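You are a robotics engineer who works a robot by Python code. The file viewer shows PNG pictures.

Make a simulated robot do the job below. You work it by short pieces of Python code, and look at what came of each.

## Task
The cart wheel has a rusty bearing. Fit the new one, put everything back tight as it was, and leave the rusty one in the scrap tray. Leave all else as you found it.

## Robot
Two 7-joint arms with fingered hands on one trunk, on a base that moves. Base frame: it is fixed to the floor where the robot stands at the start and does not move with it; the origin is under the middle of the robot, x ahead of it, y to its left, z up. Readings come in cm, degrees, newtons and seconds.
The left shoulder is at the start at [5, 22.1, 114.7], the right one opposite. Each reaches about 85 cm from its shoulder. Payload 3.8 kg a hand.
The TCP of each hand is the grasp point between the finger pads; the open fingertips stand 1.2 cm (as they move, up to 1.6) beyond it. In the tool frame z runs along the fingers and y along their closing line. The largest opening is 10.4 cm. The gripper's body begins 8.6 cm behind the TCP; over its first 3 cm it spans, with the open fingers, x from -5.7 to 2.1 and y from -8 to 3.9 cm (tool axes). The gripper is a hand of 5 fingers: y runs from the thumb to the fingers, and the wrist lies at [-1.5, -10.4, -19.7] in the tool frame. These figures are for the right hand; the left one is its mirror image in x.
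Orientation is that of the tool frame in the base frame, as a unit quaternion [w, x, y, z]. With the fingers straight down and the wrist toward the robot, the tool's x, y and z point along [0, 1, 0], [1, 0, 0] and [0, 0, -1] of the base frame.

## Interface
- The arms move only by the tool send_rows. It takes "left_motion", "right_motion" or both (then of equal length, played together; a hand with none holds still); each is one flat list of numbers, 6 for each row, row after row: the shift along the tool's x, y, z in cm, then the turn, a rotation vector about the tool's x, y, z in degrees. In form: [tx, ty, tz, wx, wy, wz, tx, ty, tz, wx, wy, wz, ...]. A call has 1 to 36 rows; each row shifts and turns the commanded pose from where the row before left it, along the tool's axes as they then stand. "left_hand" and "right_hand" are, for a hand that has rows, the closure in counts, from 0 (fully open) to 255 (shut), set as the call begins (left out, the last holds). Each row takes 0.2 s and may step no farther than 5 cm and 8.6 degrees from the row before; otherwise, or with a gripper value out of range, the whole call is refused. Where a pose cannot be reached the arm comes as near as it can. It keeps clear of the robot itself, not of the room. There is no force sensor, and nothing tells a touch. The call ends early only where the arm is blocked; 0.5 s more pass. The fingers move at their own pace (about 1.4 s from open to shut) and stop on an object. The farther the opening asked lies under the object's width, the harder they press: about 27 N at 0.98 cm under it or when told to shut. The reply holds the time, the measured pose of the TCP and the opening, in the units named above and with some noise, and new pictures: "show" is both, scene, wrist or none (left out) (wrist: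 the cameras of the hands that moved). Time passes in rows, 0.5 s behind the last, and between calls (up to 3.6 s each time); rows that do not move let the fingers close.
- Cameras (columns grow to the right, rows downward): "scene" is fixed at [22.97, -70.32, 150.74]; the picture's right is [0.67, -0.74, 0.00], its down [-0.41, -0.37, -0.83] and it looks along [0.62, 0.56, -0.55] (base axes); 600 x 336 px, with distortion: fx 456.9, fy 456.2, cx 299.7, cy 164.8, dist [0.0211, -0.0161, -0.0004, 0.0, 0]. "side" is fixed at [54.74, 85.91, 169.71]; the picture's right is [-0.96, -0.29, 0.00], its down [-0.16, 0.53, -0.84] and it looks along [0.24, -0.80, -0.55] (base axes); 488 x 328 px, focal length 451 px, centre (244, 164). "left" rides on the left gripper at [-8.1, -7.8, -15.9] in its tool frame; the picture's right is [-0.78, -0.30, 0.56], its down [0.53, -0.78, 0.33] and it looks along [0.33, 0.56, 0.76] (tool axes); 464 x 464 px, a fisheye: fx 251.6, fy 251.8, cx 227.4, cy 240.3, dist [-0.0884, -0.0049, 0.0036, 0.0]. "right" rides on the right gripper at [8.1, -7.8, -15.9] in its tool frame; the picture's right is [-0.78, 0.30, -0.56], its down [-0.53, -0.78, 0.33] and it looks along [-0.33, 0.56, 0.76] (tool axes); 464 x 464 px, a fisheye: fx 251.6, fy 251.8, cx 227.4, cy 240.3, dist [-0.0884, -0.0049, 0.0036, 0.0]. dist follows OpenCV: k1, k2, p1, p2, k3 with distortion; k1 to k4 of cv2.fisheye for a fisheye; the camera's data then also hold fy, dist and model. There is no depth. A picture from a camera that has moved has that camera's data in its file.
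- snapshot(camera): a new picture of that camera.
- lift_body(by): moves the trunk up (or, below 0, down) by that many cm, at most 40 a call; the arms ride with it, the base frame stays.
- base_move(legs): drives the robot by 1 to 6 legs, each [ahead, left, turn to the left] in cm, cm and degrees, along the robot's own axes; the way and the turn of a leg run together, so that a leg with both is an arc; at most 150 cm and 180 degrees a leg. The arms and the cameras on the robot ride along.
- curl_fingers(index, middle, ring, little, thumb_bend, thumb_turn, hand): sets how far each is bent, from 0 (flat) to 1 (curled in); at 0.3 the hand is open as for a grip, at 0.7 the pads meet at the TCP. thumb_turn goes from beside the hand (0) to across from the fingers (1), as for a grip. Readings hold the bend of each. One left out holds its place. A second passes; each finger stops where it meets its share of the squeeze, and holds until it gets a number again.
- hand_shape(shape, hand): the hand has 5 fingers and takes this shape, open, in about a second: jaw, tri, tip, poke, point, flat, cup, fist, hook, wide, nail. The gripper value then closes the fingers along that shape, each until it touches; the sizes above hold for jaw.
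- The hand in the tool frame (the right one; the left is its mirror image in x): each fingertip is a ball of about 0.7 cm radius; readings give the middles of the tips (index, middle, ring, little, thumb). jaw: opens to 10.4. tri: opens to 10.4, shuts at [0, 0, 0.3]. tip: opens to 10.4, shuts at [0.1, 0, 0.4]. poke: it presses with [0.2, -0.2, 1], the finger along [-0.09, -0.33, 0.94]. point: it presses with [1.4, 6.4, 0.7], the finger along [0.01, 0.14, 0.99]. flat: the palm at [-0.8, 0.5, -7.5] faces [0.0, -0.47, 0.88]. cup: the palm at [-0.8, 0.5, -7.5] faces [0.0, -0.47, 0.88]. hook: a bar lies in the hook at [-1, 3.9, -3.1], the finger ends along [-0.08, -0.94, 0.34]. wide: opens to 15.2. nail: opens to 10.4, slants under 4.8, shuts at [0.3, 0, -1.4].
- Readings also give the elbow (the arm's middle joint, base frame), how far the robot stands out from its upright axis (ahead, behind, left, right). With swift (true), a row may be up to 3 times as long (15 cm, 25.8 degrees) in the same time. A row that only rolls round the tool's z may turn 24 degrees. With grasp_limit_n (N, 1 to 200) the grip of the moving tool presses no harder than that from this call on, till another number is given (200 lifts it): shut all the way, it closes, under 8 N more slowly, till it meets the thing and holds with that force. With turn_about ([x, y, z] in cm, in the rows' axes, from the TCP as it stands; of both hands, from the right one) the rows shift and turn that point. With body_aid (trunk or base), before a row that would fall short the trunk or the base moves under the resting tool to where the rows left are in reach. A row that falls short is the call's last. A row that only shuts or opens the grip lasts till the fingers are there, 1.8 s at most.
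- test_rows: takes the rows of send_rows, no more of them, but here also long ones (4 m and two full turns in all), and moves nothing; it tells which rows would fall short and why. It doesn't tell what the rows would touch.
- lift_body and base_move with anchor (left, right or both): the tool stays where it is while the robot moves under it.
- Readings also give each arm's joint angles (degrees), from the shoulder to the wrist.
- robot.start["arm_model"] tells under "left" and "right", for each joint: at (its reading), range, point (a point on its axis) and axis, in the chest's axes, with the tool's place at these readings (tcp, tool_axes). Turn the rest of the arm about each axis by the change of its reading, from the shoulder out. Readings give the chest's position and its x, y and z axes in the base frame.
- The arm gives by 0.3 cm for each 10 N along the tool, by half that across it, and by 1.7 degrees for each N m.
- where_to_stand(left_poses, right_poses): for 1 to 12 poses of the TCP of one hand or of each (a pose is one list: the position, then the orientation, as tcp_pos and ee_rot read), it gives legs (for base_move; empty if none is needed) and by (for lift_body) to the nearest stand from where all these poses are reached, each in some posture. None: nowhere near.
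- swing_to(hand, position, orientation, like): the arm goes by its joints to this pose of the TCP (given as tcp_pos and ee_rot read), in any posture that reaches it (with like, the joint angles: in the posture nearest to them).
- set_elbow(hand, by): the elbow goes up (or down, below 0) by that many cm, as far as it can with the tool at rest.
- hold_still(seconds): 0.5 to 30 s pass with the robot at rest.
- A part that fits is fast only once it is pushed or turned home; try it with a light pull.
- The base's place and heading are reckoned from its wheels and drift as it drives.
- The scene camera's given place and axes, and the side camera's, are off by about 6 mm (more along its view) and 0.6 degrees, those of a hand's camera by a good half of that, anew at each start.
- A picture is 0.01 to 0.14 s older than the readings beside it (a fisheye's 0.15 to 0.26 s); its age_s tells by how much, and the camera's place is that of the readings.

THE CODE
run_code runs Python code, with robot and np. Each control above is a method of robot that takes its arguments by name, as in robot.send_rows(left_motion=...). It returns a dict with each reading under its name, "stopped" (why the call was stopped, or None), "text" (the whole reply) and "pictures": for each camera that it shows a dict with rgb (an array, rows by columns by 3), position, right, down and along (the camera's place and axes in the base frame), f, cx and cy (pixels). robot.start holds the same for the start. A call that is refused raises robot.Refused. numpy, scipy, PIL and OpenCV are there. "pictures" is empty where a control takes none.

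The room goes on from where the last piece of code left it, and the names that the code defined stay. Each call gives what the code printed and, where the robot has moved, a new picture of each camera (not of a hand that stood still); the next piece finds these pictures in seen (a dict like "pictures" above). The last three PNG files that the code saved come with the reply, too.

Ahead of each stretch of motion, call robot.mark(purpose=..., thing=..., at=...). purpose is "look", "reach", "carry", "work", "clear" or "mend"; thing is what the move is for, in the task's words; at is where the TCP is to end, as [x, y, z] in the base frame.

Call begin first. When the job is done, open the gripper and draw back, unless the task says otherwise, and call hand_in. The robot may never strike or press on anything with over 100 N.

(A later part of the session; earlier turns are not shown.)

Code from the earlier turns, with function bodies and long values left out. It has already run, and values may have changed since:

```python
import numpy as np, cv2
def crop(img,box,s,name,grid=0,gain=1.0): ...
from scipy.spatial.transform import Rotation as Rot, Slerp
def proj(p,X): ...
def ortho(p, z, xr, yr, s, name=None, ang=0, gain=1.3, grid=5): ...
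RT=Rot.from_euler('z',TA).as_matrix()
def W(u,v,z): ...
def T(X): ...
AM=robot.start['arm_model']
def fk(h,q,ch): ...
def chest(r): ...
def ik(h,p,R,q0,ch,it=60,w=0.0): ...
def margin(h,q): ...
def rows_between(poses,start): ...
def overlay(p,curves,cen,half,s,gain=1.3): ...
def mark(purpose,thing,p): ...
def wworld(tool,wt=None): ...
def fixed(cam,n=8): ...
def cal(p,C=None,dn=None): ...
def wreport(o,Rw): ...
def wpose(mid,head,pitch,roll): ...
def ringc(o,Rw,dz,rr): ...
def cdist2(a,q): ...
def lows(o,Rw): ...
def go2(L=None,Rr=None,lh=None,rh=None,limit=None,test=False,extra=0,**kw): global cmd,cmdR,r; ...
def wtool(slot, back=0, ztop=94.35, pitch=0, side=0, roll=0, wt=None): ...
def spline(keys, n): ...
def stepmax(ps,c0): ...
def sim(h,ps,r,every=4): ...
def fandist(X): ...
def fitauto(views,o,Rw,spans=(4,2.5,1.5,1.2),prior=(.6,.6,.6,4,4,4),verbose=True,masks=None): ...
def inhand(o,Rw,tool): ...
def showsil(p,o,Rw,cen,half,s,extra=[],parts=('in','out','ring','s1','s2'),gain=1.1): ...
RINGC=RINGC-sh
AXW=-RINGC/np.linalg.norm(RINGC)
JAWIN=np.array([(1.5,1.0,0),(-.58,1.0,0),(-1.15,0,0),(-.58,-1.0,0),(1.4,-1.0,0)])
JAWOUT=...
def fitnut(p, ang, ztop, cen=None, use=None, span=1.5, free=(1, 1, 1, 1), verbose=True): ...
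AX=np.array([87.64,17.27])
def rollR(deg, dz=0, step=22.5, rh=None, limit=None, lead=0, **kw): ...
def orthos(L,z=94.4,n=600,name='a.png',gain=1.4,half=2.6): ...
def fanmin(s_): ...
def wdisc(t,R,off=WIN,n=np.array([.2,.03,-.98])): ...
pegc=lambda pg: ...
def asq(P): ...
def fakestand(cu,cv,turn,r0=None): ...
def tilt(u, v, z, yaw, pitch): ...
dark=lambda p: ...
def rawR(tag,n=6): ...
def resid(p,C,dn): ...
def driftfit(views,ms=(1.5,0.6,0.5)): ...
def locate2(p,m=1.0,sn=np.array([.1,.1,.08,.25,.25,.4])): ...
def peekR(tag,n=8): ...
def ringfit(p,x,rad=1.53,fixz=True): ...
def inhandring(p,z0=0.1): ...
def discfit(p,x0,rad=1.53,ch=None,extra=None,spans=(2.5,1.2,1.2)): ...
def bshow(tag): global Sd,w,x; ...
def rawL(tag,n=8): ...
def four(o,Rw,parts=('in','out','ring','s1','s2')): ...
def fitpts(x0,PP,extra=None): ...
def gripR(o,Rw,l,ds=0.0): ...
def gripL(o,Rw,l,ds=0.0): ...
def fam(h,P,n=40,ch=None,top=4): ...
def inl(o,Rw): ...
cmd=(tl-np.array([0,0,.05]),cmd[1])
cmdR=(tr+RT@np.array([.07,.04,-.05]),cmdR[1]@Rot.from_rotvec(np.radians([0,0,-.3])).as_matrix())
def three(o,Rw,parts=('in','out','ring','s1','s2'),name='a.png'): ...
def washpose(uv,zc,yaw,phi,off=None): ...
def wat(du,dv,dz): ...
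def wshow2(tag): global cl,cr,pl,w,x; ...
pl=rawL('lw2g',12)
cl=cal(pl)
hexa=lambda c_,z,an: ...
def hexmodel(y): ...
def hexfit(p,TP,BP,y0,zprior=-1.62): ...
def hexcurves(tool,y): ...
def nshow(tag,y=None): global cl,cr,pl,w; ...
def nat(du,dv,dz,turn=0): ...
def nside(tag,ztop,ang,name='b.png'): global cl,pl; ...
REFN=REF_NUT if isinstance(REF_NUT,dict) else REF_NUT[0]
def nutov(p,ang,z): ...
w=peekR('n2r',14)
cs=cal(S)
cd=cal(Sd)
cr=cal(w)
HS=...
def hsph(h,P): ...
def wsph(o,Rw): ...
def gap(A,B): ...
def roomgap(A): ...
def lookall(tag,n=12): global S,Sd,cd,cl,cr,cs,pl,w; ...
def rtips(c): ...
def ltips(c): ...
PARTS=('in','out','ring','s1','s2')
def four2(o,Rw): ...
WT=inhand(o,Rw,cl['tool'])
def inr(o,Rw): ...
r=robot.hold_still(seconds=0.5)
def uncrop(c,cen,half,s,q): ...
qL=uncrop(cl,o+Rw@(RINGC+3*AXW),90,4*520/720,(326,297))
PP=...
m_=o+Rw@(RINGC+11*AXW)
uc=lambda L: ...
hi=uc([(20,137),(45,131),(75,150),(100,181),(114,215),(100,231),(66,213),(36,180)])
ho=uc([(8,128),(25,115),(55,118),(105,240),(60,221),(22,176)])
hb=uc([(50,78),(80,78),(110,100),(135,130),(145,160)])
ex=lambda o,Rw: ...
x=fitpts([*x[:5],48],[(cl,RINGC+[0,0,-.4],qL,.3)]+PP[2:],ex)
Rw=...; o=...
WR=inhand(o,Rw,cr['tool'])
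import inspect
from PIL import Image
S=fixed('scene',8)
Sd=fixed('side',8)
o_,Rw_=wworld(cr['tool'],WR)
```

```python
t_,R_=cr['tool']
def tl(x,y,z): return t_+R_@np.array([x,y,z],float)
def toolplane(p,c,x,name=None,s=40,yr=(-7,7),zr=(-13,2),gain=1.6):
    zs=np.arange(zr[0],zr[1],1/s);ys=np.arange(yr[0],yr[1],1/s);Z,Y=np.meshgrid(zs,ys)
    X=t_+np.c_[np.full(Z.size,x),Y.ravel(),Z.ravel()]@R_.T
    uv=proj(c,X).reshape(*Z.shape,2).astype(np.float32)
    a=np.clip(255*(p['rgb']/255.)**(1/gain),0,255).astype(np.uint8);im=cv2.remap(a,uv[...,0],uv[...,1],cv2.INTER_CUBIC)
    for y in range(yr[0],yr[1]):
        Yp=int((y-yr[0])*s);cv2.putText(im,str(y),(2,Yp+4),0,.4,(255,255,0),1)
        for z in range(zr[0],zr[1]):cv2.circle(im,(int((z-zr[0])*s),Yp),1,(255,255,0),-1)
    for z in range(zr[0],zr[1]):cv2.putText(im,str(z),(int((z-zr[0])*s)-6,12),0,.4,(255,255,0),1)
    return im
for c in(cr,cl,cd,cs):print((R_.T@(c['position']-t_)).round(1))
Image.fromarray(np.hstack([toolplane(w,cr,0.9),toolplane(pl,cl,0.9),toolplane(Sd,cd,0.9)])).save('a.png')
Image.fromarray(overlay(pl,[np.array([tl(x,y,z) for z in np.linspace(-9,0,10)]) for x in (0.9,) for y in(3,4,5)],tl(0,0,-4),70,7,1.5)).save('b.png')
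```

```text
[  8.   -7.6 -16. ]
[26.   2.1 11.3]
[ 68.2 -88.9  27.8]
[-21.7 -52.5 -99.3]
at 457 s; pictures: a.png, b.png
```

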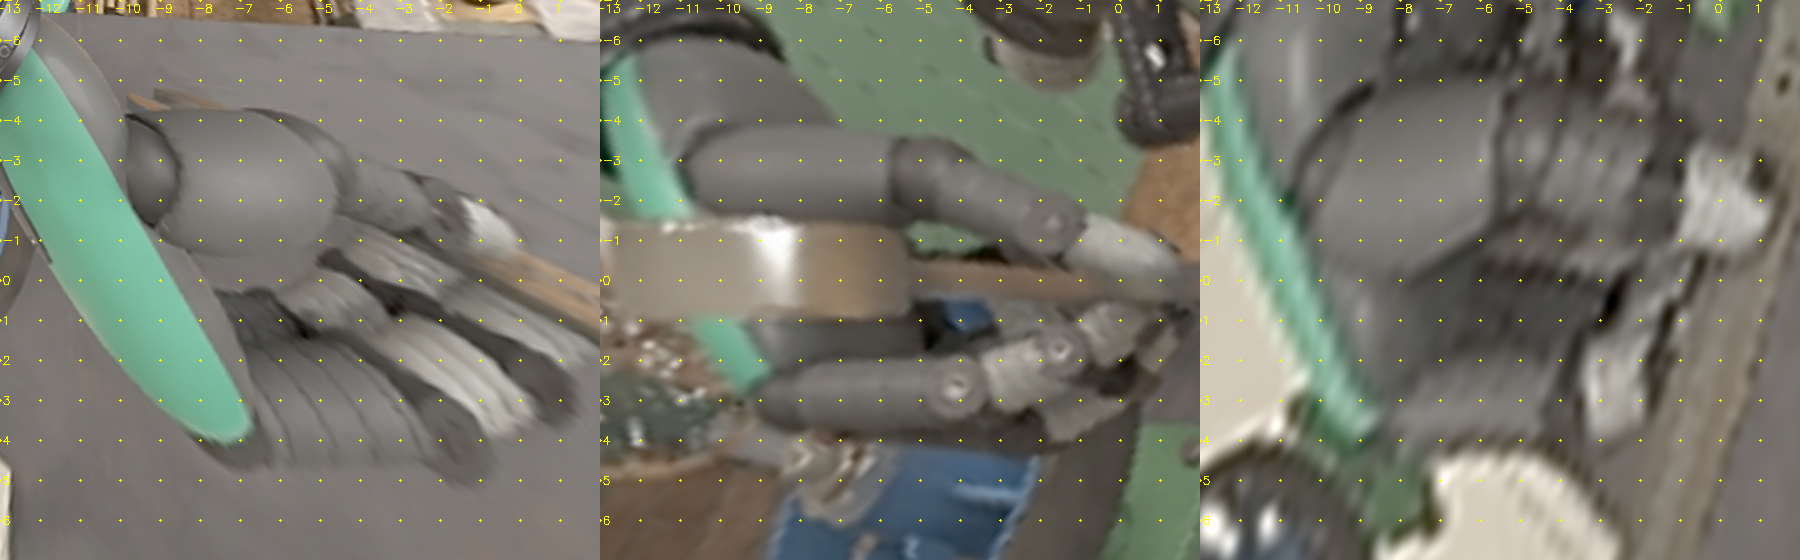

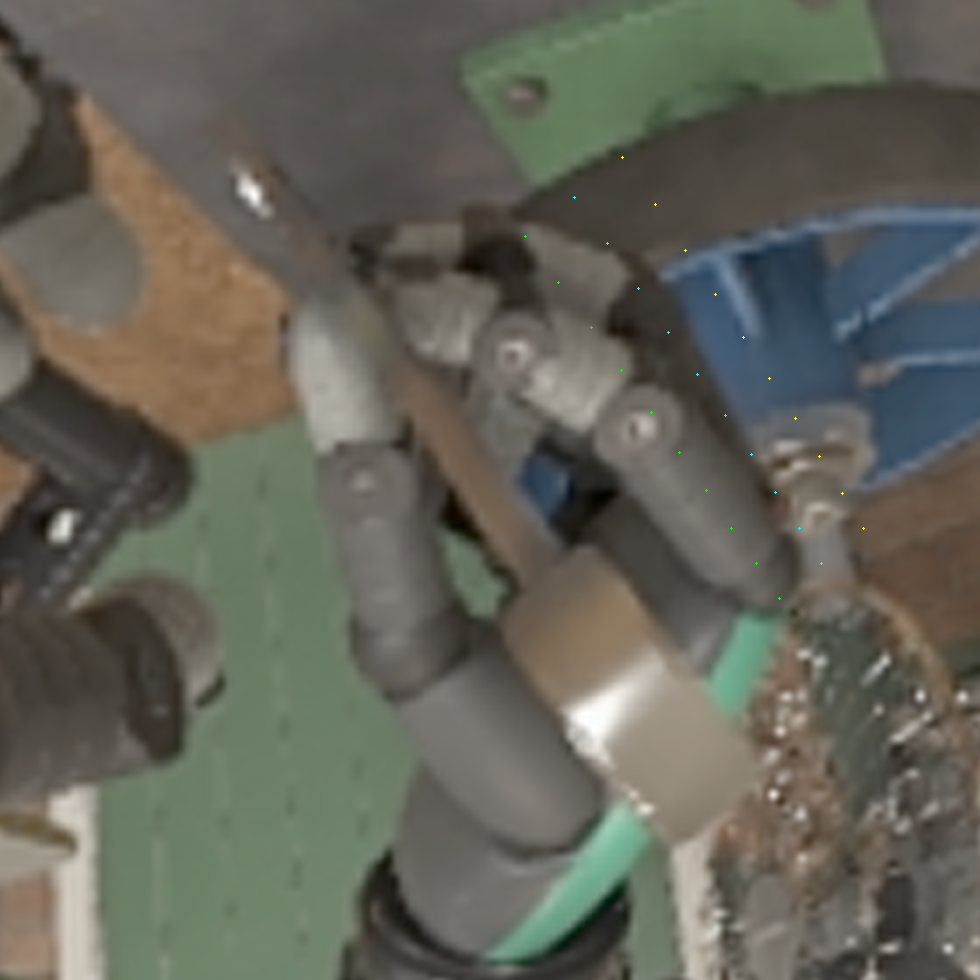

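```python
HC=np.array([[.8,.9,.44,.7],[-.88,.8,.41,.7],[.9,1.7,-1.5,.75],[-.9,1.9,-1.3,.75],[.9,2.8,-4.1,.9],[-.9,3.2,-3.5,.9],[.9,2.8,-6,.9],[-.9,3.1,-5.5,.9],[.9,2.8,-7.8,.95],[-.9,3.0,-7.6,1.0],[-2.7,2.9,-7.6,1.0],[-4.4,2.6,-8,1.0],[-2.7,2.0,-5.5,.9],[-2.7,1,-3.6,.9],[-4.3,1.2,-4.6,.9]])
def hc(P):return np.array([T(X) for X in P[0]+HC[:,:3]@P[1].T]),HC[:,3]
for pit,zt in((0,94.35),(6,94.45),(8,94.5),(10,94.55),(12,94.6)):
    P=wtool(113.5,0,zt,pit,wt=WR);X,rr_=hc(P);o_,Rw_=wworld(P,WR)
    print(pit,zt,'lowest hand %.2f'%(X[:,2]-rr_).min(),roomgap(hc(P)),'jaw low',lows(o_,Rw_)[0].round(2))
PS=wtool(113.5,3.0,96.0,10,wt=WR);fam('right',PS,n=10,top=1)
ch=chest(r);q0=np.array(r['right_joint angles'],float);q1,e=ik('right',*PS,np.array([103,11,-112,117,36,-83,-72.]),ch);print(q1.round(0),e)
for s_ in np.linspace(0,1,11):
    t,R=fk('right',q0+(q1-q0)*s_,ch)[:2];o_,Rw_=wworld((t,R),WR)
    print('%.1f'%s_,T(t).round(0),'ring',T(o_+Rw_@RINGC-t).round(0),'seat',T(o_-t).round(0),'z',T(R[:,2]).round(2),'y',T(R[:,1]).round(2))
print(type(REFN),REFN.keys() if isinstance(REFN,dict) else None)
```

```text
0 94.35 lowest hand 90.16 [-0.5, 2.8, 10.0, 19.5] jaw low [86.04 18.25 93.55]
6 94.45 lowest hand 90.89 [0.2, 2.8, 10.7, 20.0] jaw low [86.07 18.17 93.49]
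8 94.5 lowest hand 91.09 [0.4, 2.8, 10.9, 20.2] jaw low [86.09 18.14 93.49]
10 94.55 lowest hand 91.20 [0.5, 2.9, 11.0, 20.3] jaw low [86.1  18.1  93.49]
12 94.6 lowest hand 91.32 [0.6, 2.9, 11.1, 20.5] jaw low [86.12 18.07 93.5 ]
right 3 solutions
  m 25 [ 114.   10. -117.  119.   42.  -84.  -74.] el [ 74. -21. 123.] wr [ 70.   8. 107.] fan 16.9
[ 108.   12. -113.  119.   39.  -88.  -78.] 0.0016656074987742911
0.0 [83. 39. 97.] ring [4. 7. 9.] seat [-3. -4. -6.] z [-0.21  0.84 -0.51] y [ 0.92 -0.01 -0.39]
0.1 [82. 36. 94.] ring [-0. 10.  8.] seat [-0. -6. -5.] z [-0.2   0.63 -0.75] y [ 0.98  0.16 -0.13]
0.2 [82. 32. 93.] ring [-5. 11.  4.] seat [ 2. -7. -3.] z [-0.1   0.38 -0.92] y [0.92 0.4  0.06]
0.3 [83. 28. 91.] ring [-8. 10.  0.] seat [ 5. -6. -1.] z [ 0.07  0.11 -0.99] y [0.76 0.64 0.13]
0.4 [84. 24. 90.] ring [-9.  7. -4.] seat [ 6. -5.  2.] z [ 0.29 -0.12 -0.95] y [0.54 0.84 0.06]
0.5 [86. 20. 91.] ring [-9.  3. -7.] seat [ 6. -2.  4.] z [ 0.52 -0.28 -0.81] y [ 0.32  0.94 -0.12]
0.6 [87. 16. 91.] ring [-8. -2. -9.] seat [5. 1. 6.] z [ 0.72 -0.36 -0.6 ] y [ 0.13  0.91 -0.38]
0.7 [88. 13. 93.] ring [-6. -7. -9.] seat [4. 4. 6.] z [ 0.87 -0.33 -0.38] y [ 0.    0.76 -0.65]
0.8 [89. 11. 94.] ring [ -3. -10.  -6.] seat [2. 6. 4.] z [ 0.96 -0.21 -0.18] y [-0.05  0.49 -0.87]
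0.9 [90.  9. 96.] ring [ -0. -12.  -2.] seat [0. 8. 2.] z [ 1.   -0.04 -0.05] y [-0.04  0.15 -0.99]
1.0 [90.  7. 97.] ring [  2. -12.   2.] seat [-1.  8. -1.] z [ 0.99  0.15 -0.01] y [ 0.02 -0.22 -0.98]
<class 'dict'> dict_keys(['position', 'right', 'down', 'along', 'f', 'cx', 'cy', 'fy', 'dist', 'model', 'age_s', 'rgb', 'tag', 'r', 'kind', 'pre', 'cmd', 'tp', 'norim', 'obs', 'rim', 'rimn', 'err', 'rerr', 'dn'])
at 457 s; pictures: none, as the robot has not moved
```

```python
from scipy.interpolate import CubicSpline,PchipInterpolator
try:
    for a0 in (0,20,40):print(fitnut(REFN,a0,94.33,span=3)[2],end=' | ')
except Exception as e:print('ref',e)
N=36
def ease(N,e=3.0):
    f=np.arange(1,N+1);w_=np.minimum(1,np.minimum((f-.3)/e,(N-f+.7)/e));return np.cumsum(w_)/w_.sum()
f=ease(N)
sR=PchipInterpolator([0,.1,.2,.9,1],[0,.02,.11,.96,1])(f)
pk=PchipInterpolator([0,.12,.3,.5,.7,.87,1],[T(cmdR[0]),[85.3,33.5,100],[87,26,105],[88.5,17,108],[89.8,9.5,107],[90,7.2,102],T(PS[0])])(f)
R0=fk('right',q0,ch)[1];dR0=Rot.from_matrix(R0.T@cmdR[1]).as_rotvec()
psR=[(W(*pk[i]),fk('right',q0+(q1-q0)*sR[i],ch)[1]@Rot.from_rotvec(dR0*(1-sR[i])).as_matrix()) for i in range(N)];psR[-1]=PS
print(stepmax(psR,cmdR));s_=sim('right',psR,r,4);print('fan',fanmin(s_))
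print((RT.T@cmd[1]).T.round(2))
def lobs(u,v,z,pitch,yaw=0):
    a=np.radians(pitch);zz=np.array([0,-np.cos(a),-np.sin(a)]);yy=np.array([0,np.sin(a),-np.cos(a)]);R=np.c_[np.cross(yy,zz),yy,zz]
    return W(u,v,z),RT@Rot.from_euler('z',yaw,degrees=True).as_matrix()@R
PLo=lobs(80.5,27,96.5,38,8)
n0=14;fl=ease(N-n0);rv=Rot.from_matrix(cmd[1].T@PLo[1]).as_rotvec()
psL=[cmd]*n0+[(cmd[0]+(PLo[0]-cmd[0])*t,cmd[1]@Rot.from_rotvec(rv*t).as_matrix()) for t in fl]
print(stepmax(psL,cmd));sl_=sim('left',psL,r,6)
for i in range(0,N,2):
    A=hsph('right',psR[i]);B=hsph('left',psL[i]);Wn=wsph(*wworld(psR[i],WR))
    print(i,'hh %.1f wl %.1f'%(gap(A,B),gap(Wn,B)),'R',roomgap(A),'W',roomgap(Wn),'L',roomgap(B))
for sl2 in(113.5,95,75):print(sl2,gap(hsph('right',wtool(sl2,0,94.55,10,wt=WR)),hsph('left',PLo)))
cL=PLo[0]+PLo[1]@np.array([-8.1,-7.8,-15.9]);d=W(*AX,94.3)-cL;print(T(cL),np.linalg.norm(d),(PLo[1].T@(W(*AX,94.3)-PLo[0])).round(1))
go2(psL,psR,test=True)
```

```text
nut [87.62 17.28] top 94.36 angle 1.7 res 0.22
1.657021018495369 | nut [87.4  17.25] top 94.65 angle 5.9 res 0.13
5.922540941208721 | nut [87.61 17.31] top 94.35 angle 52.8 res 0.25
52.8479716272438 | (np.float64(1.6), np.float64(10.9))
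3 [85. 35. 99.] m 20 e 0.0 [ 86.  -3. -85.  85.  50. -52. 124.] el [ 74. -14. 110.] wr [ 79.  18. 112.]
7 [ 86.  30. 102.] m 26 e 0.0 [ 96.   3. -86.  90.  59. -56. 100.] el [ 75. -17. 115.] wr [ 80.  15. 118.]
11 [ 87.  25. 105.] m 29 e 0.0 [107.   6. -88.  92.  68. -60.  68.] el [ 75. -19. 121.] wr [ 80.  14. 123.]
15 [ 88.  20. 108.] m 31 e 0.0 [117.   8. -92.  96.  72. -65.  31.] el [ 74. -20. 126.] wr [ 77.  13. 126.]
19 [ 89.  14. 108.] m 32 e 0.0 [125.   9. -98. 104.  71. -68.  -2.] el [ 72. -21. 129.] wr [ 75.  12. 125.]
23 [ 90.  10. 107.] m 32 e 0.0 [ 131.   11. -107.  112.   68.  -69.  -31.] el [ 71. -22. 131.] wr [ 72.  10. 121.]
27 [ 90.   8. 105.] m 26 e 0.0 [ 134.    8. -116.  118.   62.  -69.  -51.] el [ 70. -20. 132.] wr [ 71.   9. 116.]
31 [ 90.   7. 100.] m 23 e 0.0 [ 134.    2. -124.  120.   57.  -70.  -60.] el [ 70. -18. 132.] wr [ 70.   8. 111.]
35 [90.  7. 97.] m 18 e 0.0 [ 132.   -2. -129.  119.   53.  -70.  -61.] el [ 71. -16. 131.] wr [ 70.   8. 107.]
fan 16.064752349060264
[[-0.98 -0.07  0.21]
 [-0.22  0.13 -0.97]
 [ 0.04 -0.99 -0.14]]
(np.float64(1.1), np.float64(1.6))
5 [ 83.  48. 102.] m 0 e 0.0 [  41.   75.  -18.   68.  118. -115.   96.] el [ 53.  53. 110.] wr [ 83.  66. 115.]
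11 [ 83.  48. 102.] m 0 e 0.0 [  41.   75.  -18.   68.  118. -115.   96.] el [ 53.  53. 110.] wr [ 83.  66. 115.]
17 [ 82.  45. 101.] m 10 e 0.0 [  32.   82.  -17.   80.  123. -105.   99.] el [ 50.  54. 112.] wr [ 82.  62. 116.]
23 [82. 38. 99.] m 30 e 0.0 [ 24.  95. -19. 100. 126. -85. 105.] el [ 48.  55. 118.] wr [ 81.  53. 117.]
29 [81. 32. 98.] m 28 e 0.0 [ 22.  94. -14. 116. 114. -79. 121.] el [ 48.  55. 118.] wr [ 79.  43. 117.]
35 [80. 27. 96.] m 18 e 0.0 [ 29.  78. -15. 126.  95. -91. 138.] el [ 51.  54. 110.] wr [ 78.  36. 117.]
0 hh 7.2 wl 3.0 R [4.8, 8.1, 13.6, 22.9] W [5.3, 14.0, 8.7, 25.2] L [20.5, 27.8, 16.4, 34.3]
2 hh 9.0 wl 4.4 R [4.8, 7.3, 14.9, 22.4] W [3.4, 11.8, 10.0, 24.6] L [20.5, 27.8, 16.4, 34.3]
4 hh 11.8 wl 6.2 R [6.5, 6.5, 17.0, 22.0] W [1.8, 8.5, 11.7, 23.9] L [20.5, 27.8, 16.4, 34.3]
6 hh 13.8 wl 6.5 R [9.1, 7.7, 19.1, 22.3] W [3.4, 4.8, 13.9, 23.0] L [20.5, 27.8, 16.4, 34.3]
8 hh 15.6 wl 7.0 R [10.9, 9.8, 21.4, 23.2] W [6.1, 3.4, 16.6, 22.4] L [20.5, 27.8, 16.4, 34.3]
10 hh 17.6 wl 8.2 R [12.8, 10.8, 23.3, 23.3] W [9.1, 5.3, 19.6, 21.9] L [20.5, 27.8, 16.4, 34.3]
12 hh 19.8 wl 11.1 R [13.9, 10.4, 24.4, 23.8] W [12.3, 8.5, 22.8, 21.8] L [20.5, 27.8, 16.4, 34.3]
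14 hh 21.0 wl 15.6 R [15.1, 11.2, 25.6, 24.4] W [12.3, 11.2, 22.3, 20.8] L [20.2, 27.6, 16.4, 34.1]
16 hh 21.0 wl 19.9 R [15.5, 11.7, 26.0, 24.8] W [9.3, 9.1, 19.8, 20.6] L [18.8, 26.2, 16.1, 33.3]
18 hh 20.8 wl 24.2 R [15.0, 11.0, 25.5, 24.8] W [7.1, 5.7, 17.6, 20.9] L [16.8, 24.2, 15.8, 32.1]
20 hh 21.2 wl 26.4 R [14.2, 10.2, 24.7, 24.7] W [6.1, 6.6, 16.6, 21.3] L [14.9, 22.1, 15.5, 31.1]
22 hh 21.0 wl 24.4 R [13.0, 9.1, 23.5, 24.6] W [7.0, 10.3, 17.0, 21.7] L [13.0, 19.9, 15.2, 30.1]
24 hh 19.6 wl 21.7 R [11.4, 8.2, 21.9, 24.4] W [10.1, 12.3, 18.3, 22.1] L [11.1, 17.7, 14.9, 29.3]
26 hh 18.4 wl 18.9 R [9.5, 7.2, 20.0, 23.5] W [12.1, 11.1, 19.3, 22.6] L [9.3, 15.6, 14.6, 28.6]
28 hh 17.3 wl 16.2 R [7.2, 6.5, 17.7, 22.3] W [11.3, 7.6, 19.6, 22.0] L [7.5, 13.5, 14.2, 27.9]
30 hh 16.1 wl 14.0 R [5.1, 5.1, 15.6, 21.2] W [8.2, 4.4, 18.7, 20.9] L [5.8, 11.5, 13.9, 27.4]
32 hh 14.8 wl 12.2 R [2.8, 4.3, 13.3, 20.1] W [5.2, 1.5, 15.7, 19.9] L [4.3, 9.7, 13.5, 27.1]
34 hh 13.5 wl 11.1 R [1.0, 4.4, 11.5, 19.2] W [3.0, -0.4, 13.5, 19.1] L [3.3, 8.4, 13.2, 26.9]
113.5 10.81353529991634
95 8.092438297295962
75 4.8063922267463095
[ 87.44575137  35.7793129  112.43550134] 25.913872835270297 [-5.7 -4.8  9.7]
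36 rows: every row is in reach
left fingertips at the last pose, as now bent (base frame): [[85.6, -5.2, 94.7], [83.9, -4.8, 94.7], [83.1, -1.6, 100.5], [82.2, -0.9, 101.1], [84.2, -7.6, 98.2]]
right fingertips at the last pose, as now bent (base frame): [[85.5, -29.3, 96.4], [85.9, -27.7, 96.1], [79.6, -24.3, 97.1], [79.4, -23.0, 96.8], [85.7, -28.1, 97.6]]
at 457 s; pictures: scene, side
```

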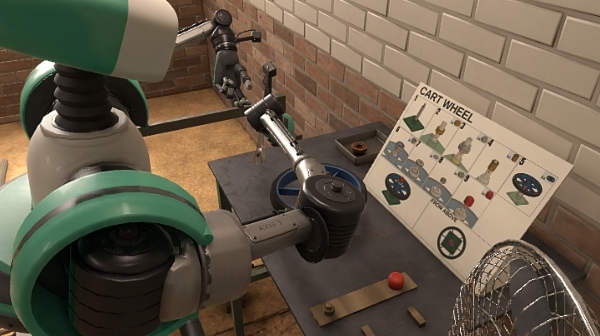

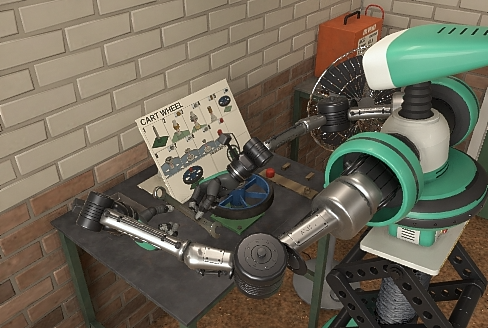

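```python
ss=np.linspace(0,1,201);Rs=[fk('right',q0+(q1-q0)*s,ch)[1]@Rot.from_rotvec(dR0*(1-s)).as_matrix() for s in ss]
arc=np.r_[0,np.cumsum([np.degrees(Rot.from_matrix(a.T@b).magnitude()) for a,b in zip(Rs[:-1],Rs[1:])])];print(arc[-1])
k=np.arange(1,N+1);wr_=np.minimum(1,np.minimum(np.clip((k-1.5)/6,0.02,1),(N-k+.5)/4));sR=np.interp(np.cumsum(wr_)/wr_.sum()*arc[-1],arc,ss)
pk=PchipInterpolator([0,.12,.3,.5,.7,.87,1],[T(cmdR[0]),[85.2,34.2,101.2],[87,26,106],[88.5,17,108],[89.8,9.5,107.5],[90,7.2,102.5],T(PS[0])])(f)
psR=[(W(*pk[i]),fk('right',q0+(q1-q0)*sR[i],ch)[1]@Rot.from_rotvec(dR0*(1-sR[i])).as_matrix()) for i in range(N)];psR[-1]=PS
PLo=lobs(80.5,26,96,38,8);rv=Rot.from_matrix(cmd[1].T@PLo[1]).as_rotvec()
psL=[cmd]*n0+[(cmd[0]+(PLo[0]-cmd[0])*t,cmd[1]@Rot.from_rotvec(rv*t).as_matrix()) for t in fl]
sm=stepmax(psR,cmdR);print(sm)
G=np.array([[gap(hsph('right',a),hsph('left',b)),gap(wsph(*wworld(a,WR)),hsph('left',b))]+roomgap(hc(a))[:2]+roomgap(wsph(*wworld(a,WR)))[:2]+roomgap(hsph('left',b))[:2] for a,b in zip(psR,psL)]);print(G[:31].min(0).round(1),G[-1].round(1))
if sm[1]<8.55 and G[:31].min()>2:
    mark('carry','wrench to the nut',PS[0]);go2(psL,psR);print(r['right_joint angles'],r['left_joint angles'])
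```

```text
249.88398812727735
(np.float64(1.7), np.float64(8.3))
[ 7.1  3.   5.   6.7  3.   4.8  5.  10.7] [12.3 10.1  2.   4.6  2.7 -0.7  2.3  7.3]
t 464.3 stopped None | tcp(uvz) [80.44 26.15 95.87] yaw 98.6 z [ 0.106 -0.778 -0.62 ] | w 2.85 | q [32.6, 75.0, -19.7, 126.1, 92.5, -92.0, 140.3] elbow [ 52.  53. 109.]
   read-cmd [-0.06  0.15 -0.13] [-0.31  0.2  -0.36] tips [-0.82, 2.15, 0.44] [0.88, 2.15, 0.32] [0.03, -2.32, 0.26]
t 464.3 stopped None | tcp(uvz) [89.8   7.05 96.99] yaw -83.7 z [ 0.988  0.155 -0.01 ] | w 0.03 | q [112.8, 10.8, -116.9, 119.6, 41.0, -84.6, -74.4] elbow [ 74. -22. 122.]
   read-cmd [-0.12  0.19 -0.07] [ 0.13 -0.11  0.26] tips [0.93, 0.81, 0.37] [-0.88, 0.78, 0.41] [-0.02, -0.68, 0.37]
[112.8, 10.8, -116.9, 119.6, 41.0, -84.6, -74.4] [32.6, 75.0, -19.7, 126.1, 92.5, -92.0, 140.3]
at 464 s; pictures: scene, right, left, side
```

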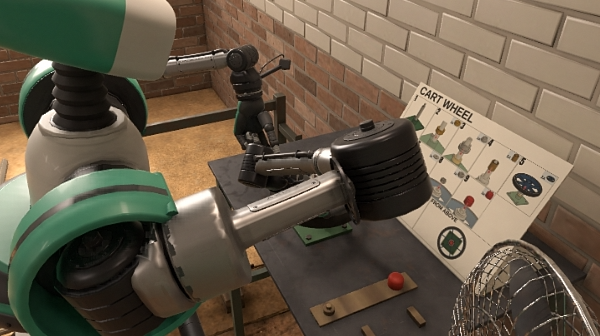

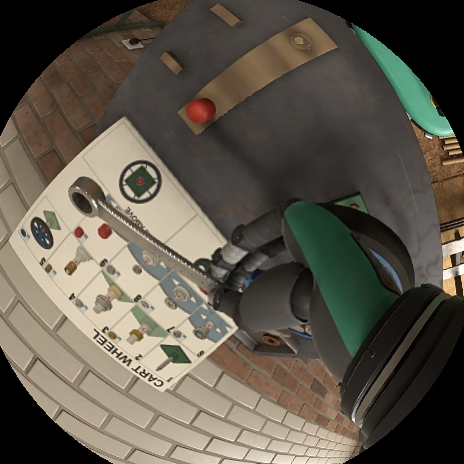

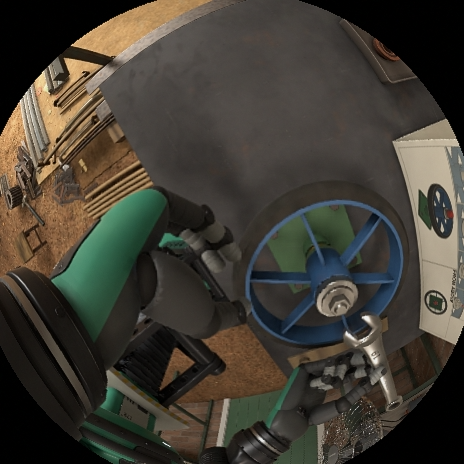

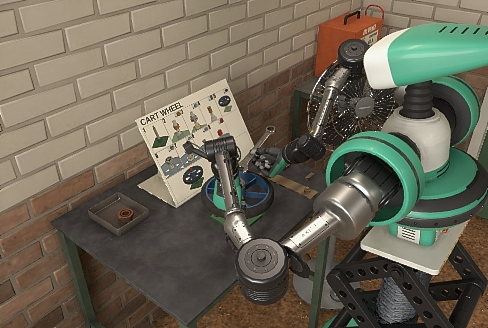

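```python
lookall('t1')
o_,Rw_=wworld(cr['tool'],WR);wreport(o_,Rw_);inr(o_,Rw_)
four2(o_,Rw_)
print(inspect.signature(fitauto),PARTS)
nn=fitnut(pl,-6.5,94.33,span=2)
Image.fromarray(np.hstack([showsil(pl,o_,Rw_,W(88.3,15,95),36,11,[hexa(AX,94.33,-6.5)],PARTS)[::-1,::-1],overlay(pl,[],W(88.3,15,95),36,11,1.2)[::-1,::-1]])).save('c.png')
```

```text
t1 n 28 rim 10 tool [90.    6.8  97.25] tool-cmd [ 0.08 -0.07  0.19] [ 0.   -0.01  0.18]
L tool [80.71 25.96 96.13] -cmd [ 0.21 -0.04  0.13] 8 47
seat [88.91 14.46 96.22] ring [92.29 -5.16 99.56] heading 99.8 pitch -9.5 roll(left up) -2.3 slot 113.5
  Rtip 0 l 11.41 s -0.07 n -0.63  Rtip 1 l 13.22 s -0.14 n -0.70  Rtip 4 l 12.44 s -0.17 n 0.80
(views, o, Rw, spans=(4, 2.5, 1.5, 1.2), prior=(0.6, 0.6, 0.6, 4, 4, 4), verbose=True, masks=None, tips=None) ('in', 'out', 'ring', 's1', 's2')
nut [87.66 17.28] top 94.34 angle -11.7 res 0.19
at 464 s; pictures: a.png, b.png, c.png
```

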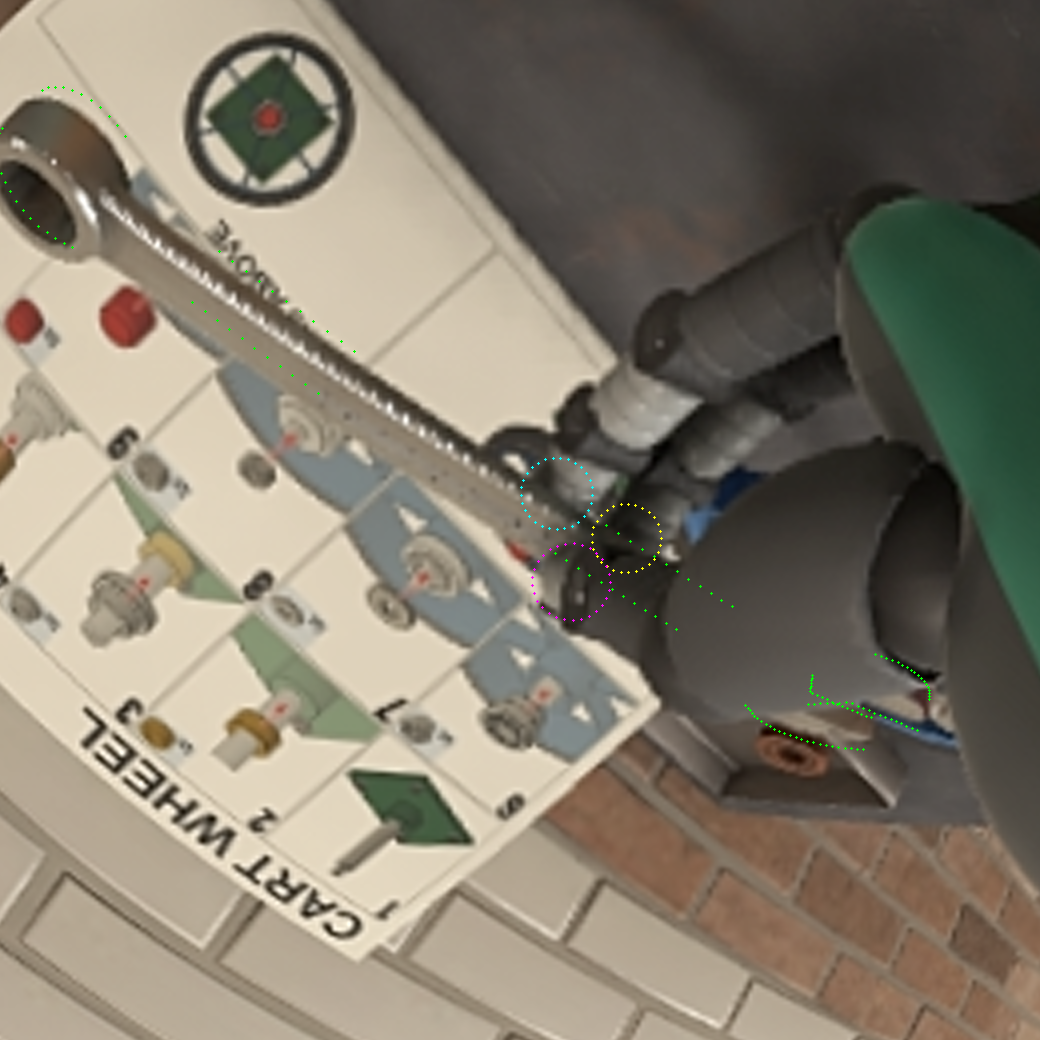

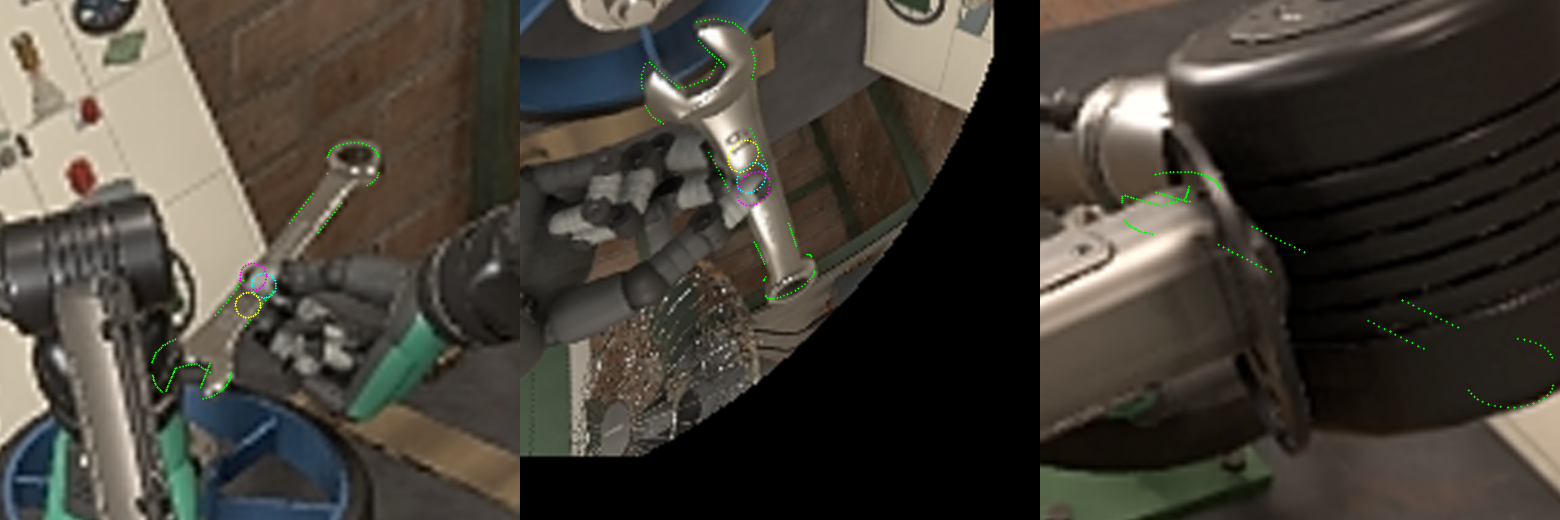

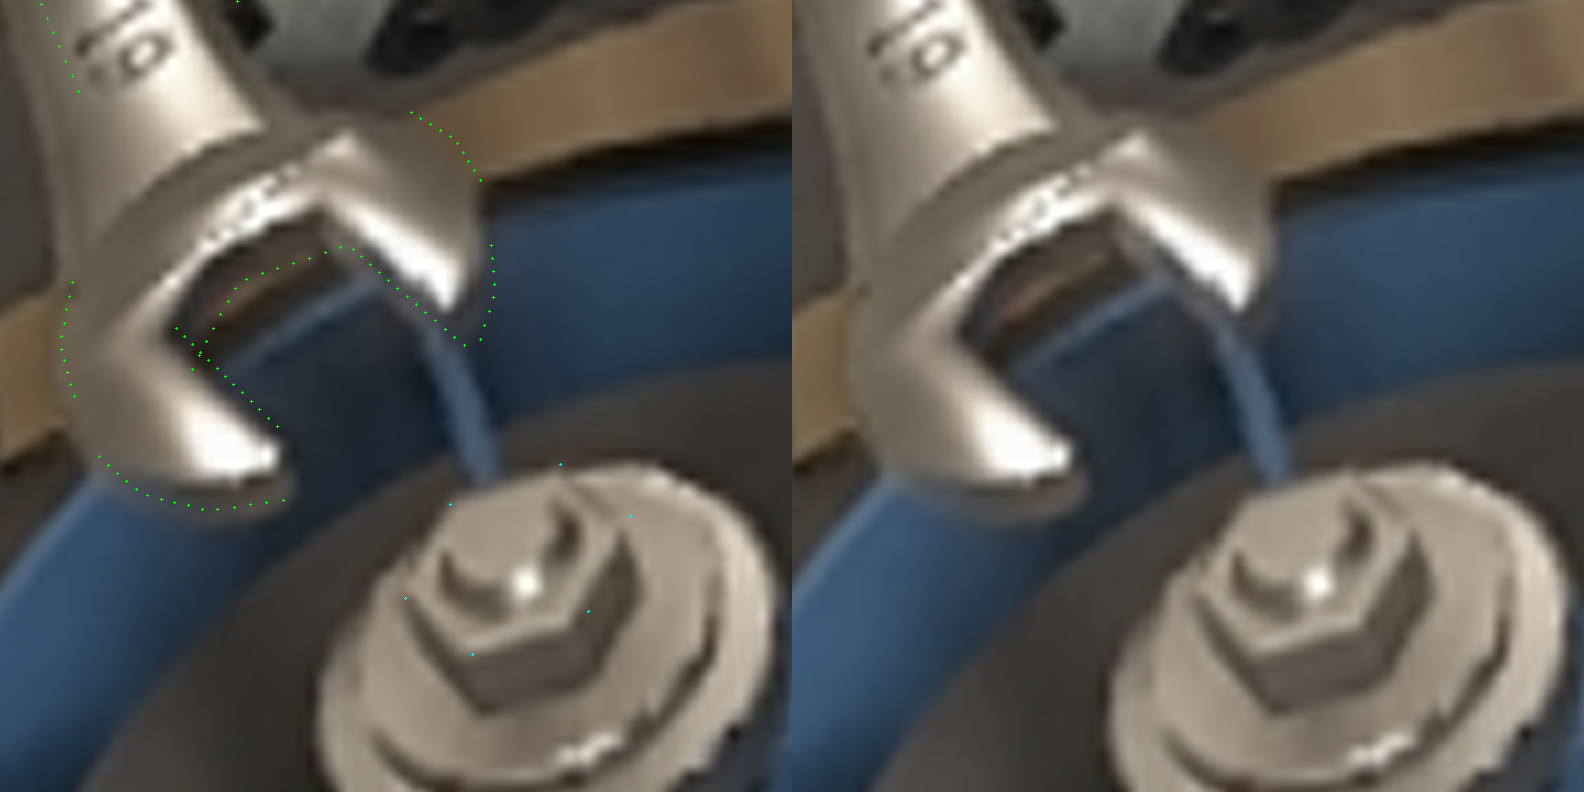

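```python
o1,Rw1=fitauto([(w,('ring','s1','s2'),.5),(pl,('in','out','ring','s1','s2'),.4),(Sd,('ring','s1','s2'),.4)],o_,Rw_,spans=(4,2.5,1.5,1.2),prior=(.25,.25,.25,2,2,2))[:2]
wreport(o1,Rw1);inr(o1,Rw1)
four2(o1,Rw1)
def orth(p,cen,z,half,s=100,gain=1.2,curves=[]):
    us=cen[0]+half-(np.arange(int(2*half*s))+.5)/s;vs=cen[1]+half-(np.arange(int(2*half*s))+.5)/s;U,V=np.meshgrid(us,vs,indexing='ij')
    X=np.c_[U.ravel(),V.ravel(),np.full(U.size,z)]@RT.T;uv=proj(cal(p),X).reshape(*U.shape,2).astype(np.float32)
    im=cv2.remap(np.clip(255*(p['rgb']/255.)**(1/gain),0,255).astype(np.uint8),uv[...,0],uv[...,1],cv2.INTER_CUBIC)
    for cv_,col in zip(curves,[(0,255,0),(0,255,255),(255,255,0),(255,0,255)]):
        for X in cv_:
            q=T(X);cv2.circle(im,(int((cen[1]+half-q[1])*s),int((cen[0]+half-q[0])*s)),2,col,-1)
    return im
def hexd(c,z,a):
    H=np.array([W(c[0]+1.09*np.cos(np.radians(a+60*i)),c[1]+1.09*np.sin(np.radians(a+60*i)),z) for i in range(7)]);return np.vstack([np.linspace(H[i],H[i+1],5) for i in range(6)])
Image.fromarray(np.hstack([orth(pl,AX,94.33,2.6,curves=[hexd(AX,94.33,-6.5)]),orth(pl,AX,93.47,2.6,curves=[hexd(AX,93.47,-6.5)]),orth(REFN,AX,94.33,2.6,curves=[])])).save('c.png')
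```

```text
res [{np.str_('s2'): 0.56, np.str_('s1'): 0.38, np.str_('ring'): 0.44}, {np.str_('in'): 0.5, np.str_('ring'): 0.29, np.str_('out'): 0.35, np.str_('s2'): 0.65, np.str_('s1'): 0.23}, {np.str_('s2'): 0.24, np.str_('s1'): 0.27, np.str_('ring'): 0.32}]
seat [89.   14.16 96.42] ring [92.45 -5.44 99.76] heading 100.0 pitch -9.5 roll(left up) -0.5 slot 113.7
  Rtip 0 l 11.75 s -0.04 n -0.78  Rtip 1 l 13.56 s -0.11 n -0.84  Rtip 4 l 12.77 s -0.09 n 0.66
at 464 s; pictures: a.png, b.png, c.png
```

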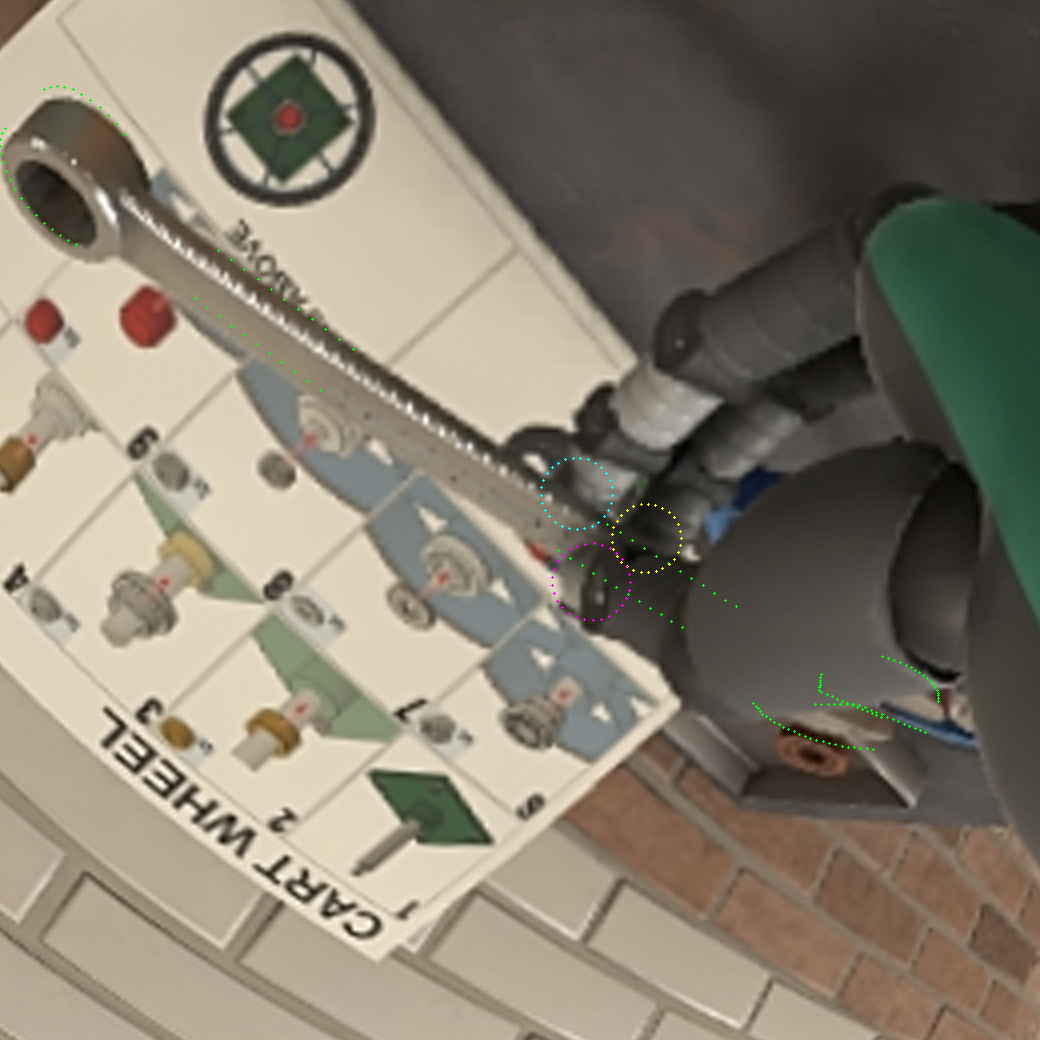

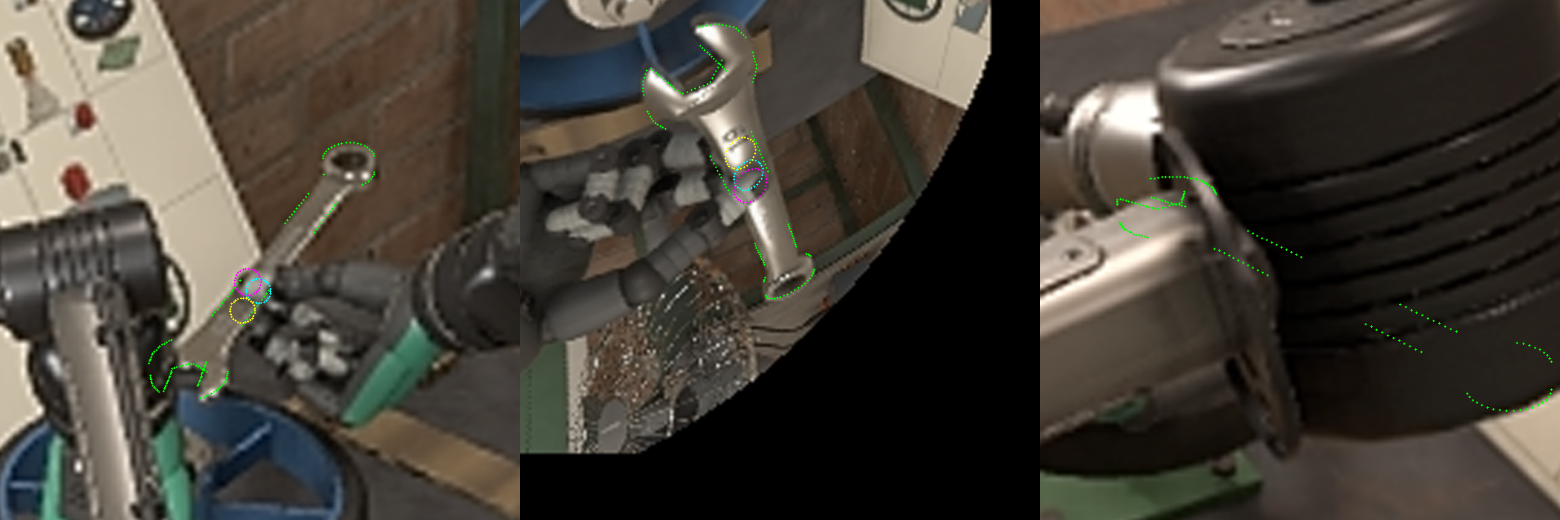

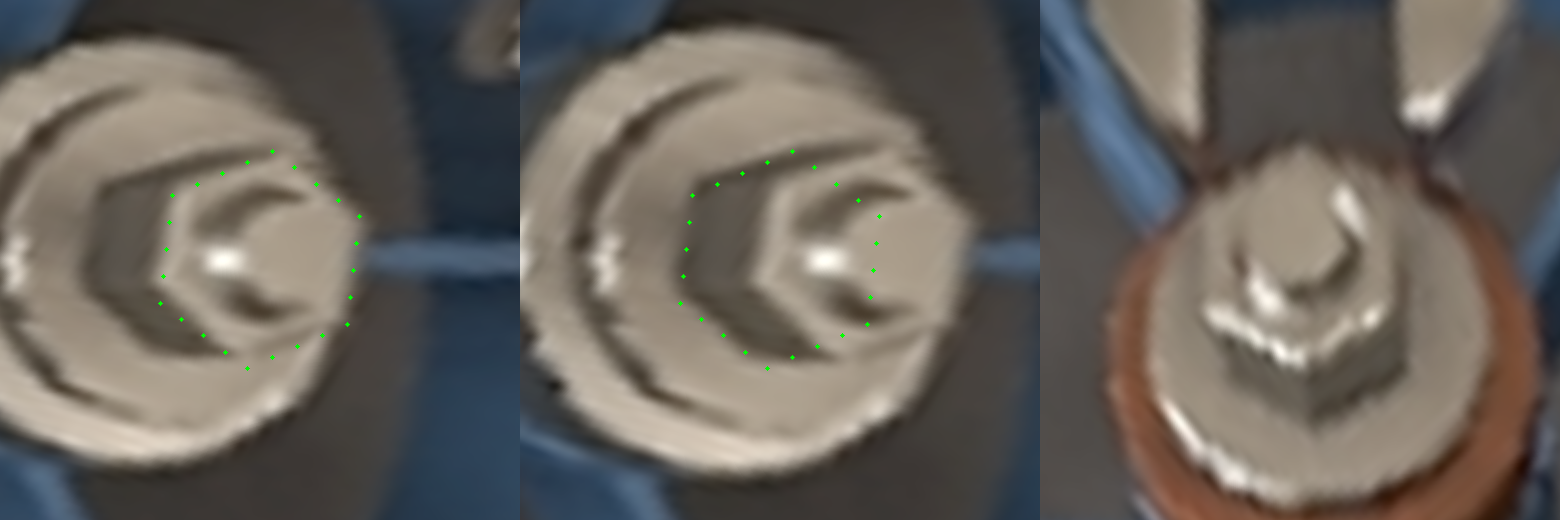

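```python
print(np.round(JAWIN,2));print(np.round(JAWOUT,2))
WR0=WR
oa=o_+W(0.03,0.05,0.08);Ra=Rot.from_matrix([Rw_,Rw1]).mean().as_matrix()
t_,R_=cr['tool'];WR=(R_.T@(oa-t_),R_.T@Ra)
offR=cr['tool'][0]-cmdR[0];dRR=cmdR[1].T@cr['tool'][1]
def wcmd(slot,back,zt,pit,side=0,roll=0):
    p,R=wtool(slot,back,zt,pit,side,roll,wt=WR);return p-offR,R@dRR.T
P1=wcmd(109.5,2.4,94.68,10,0.0)
ps=[(cmdR[0]+(P1[0]-cmdR[0])*t,cmdR[1]@Rot.from_rotvec(Rot.from_matrix(cmdR[1].T@P1[1]).as_rotvec()*t).as_matrix()) for t in(.25,.6,.87,1)]
print(roomgap(hc((P1[0]+offR,P1[1]))))
mark('carry','wrench to the nut',P1[0]);go2(None,ps)
lookall('t2');o_,Rw_=wworld(cr['tool'],WR);wreport(o_,Rw_);four2(o_,Rw_)
Image.fromarray(np.hstack([showsil(pl,o_,Rw_,W(88.1,16,94.3),33,12,[hexd(AX,94.33,-10.5)],PARTS)[::-1,::-1],overlay(pl,[],W(88.1,16,94.3),33,12,1.2)[::-1,::-1]])).save('c.png')
```

```text
[[ 1.5   1.    0.  ]
 [-0.58  1.    0.  ]
 [-1.15  0.    0.  ]
 [-0.58 -1.    0.  ]
 [ 1.4  -1.    0.  ]]
[[ 1.54  1.08  0.  ]
 [ 1.12  1.61  0.  ]
 [ 0.55  1.97  0.  ]
 [-0.18  2.15  0.  ]
 [-0.93  2.08  0.  ]
 [-1.86  1.53  0.  ]
 [-2.36  0.74  0.  ]
 [-2.46 -0.38  0.  ]
 [-2.03 -1.33  0.  ]
 [-1.41 -1.87  0.  ]
 [-0.63 -2.14  0.  ]
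 [ 0.19 -2.1   0.  ]
 [ 0.94 -1.75  0.  ]
 [ 1.5  -1.14  0.  ]]
[0.4, 4.2, 10.9, 20.2]
t 465.6 stopped None | tcp(uvz) [88.78  7.38 95.52] yaw -83.2 z [0.996 0.09  0.006] | w 0.0 | q [109.9, 6.0, -117.4, 117.1, 41.1, -89.8, -69.8] elbow [ 75. -19. 121.]
   read-cmd [-0.09  0.06  0.06] [ 0.21 -0.32  0.02] tips [0.94, 0.92, 0.44] [-0.89, 0.68, 0.47] [0.21, -0.7, 0.27]
t2 n 28 rim 1 tool [88.71  7.21 95.57] tool-cmd [-0.16 -0.1   0.11] [-0.06 -0.41 -0.06]
L tool [80.57 25.94 96.  ] -cmd [ 0.07 -0.06 -0.  ] 6 46
seat [88.15 14.96 94.57] ring [90.28 -4.8  98.06] heading 96.2 pitch -10.0 roll(left up) -2.2 slot 109.9
at 466 s; pictures: scene, right, side, a.png, b.png, c.png
```

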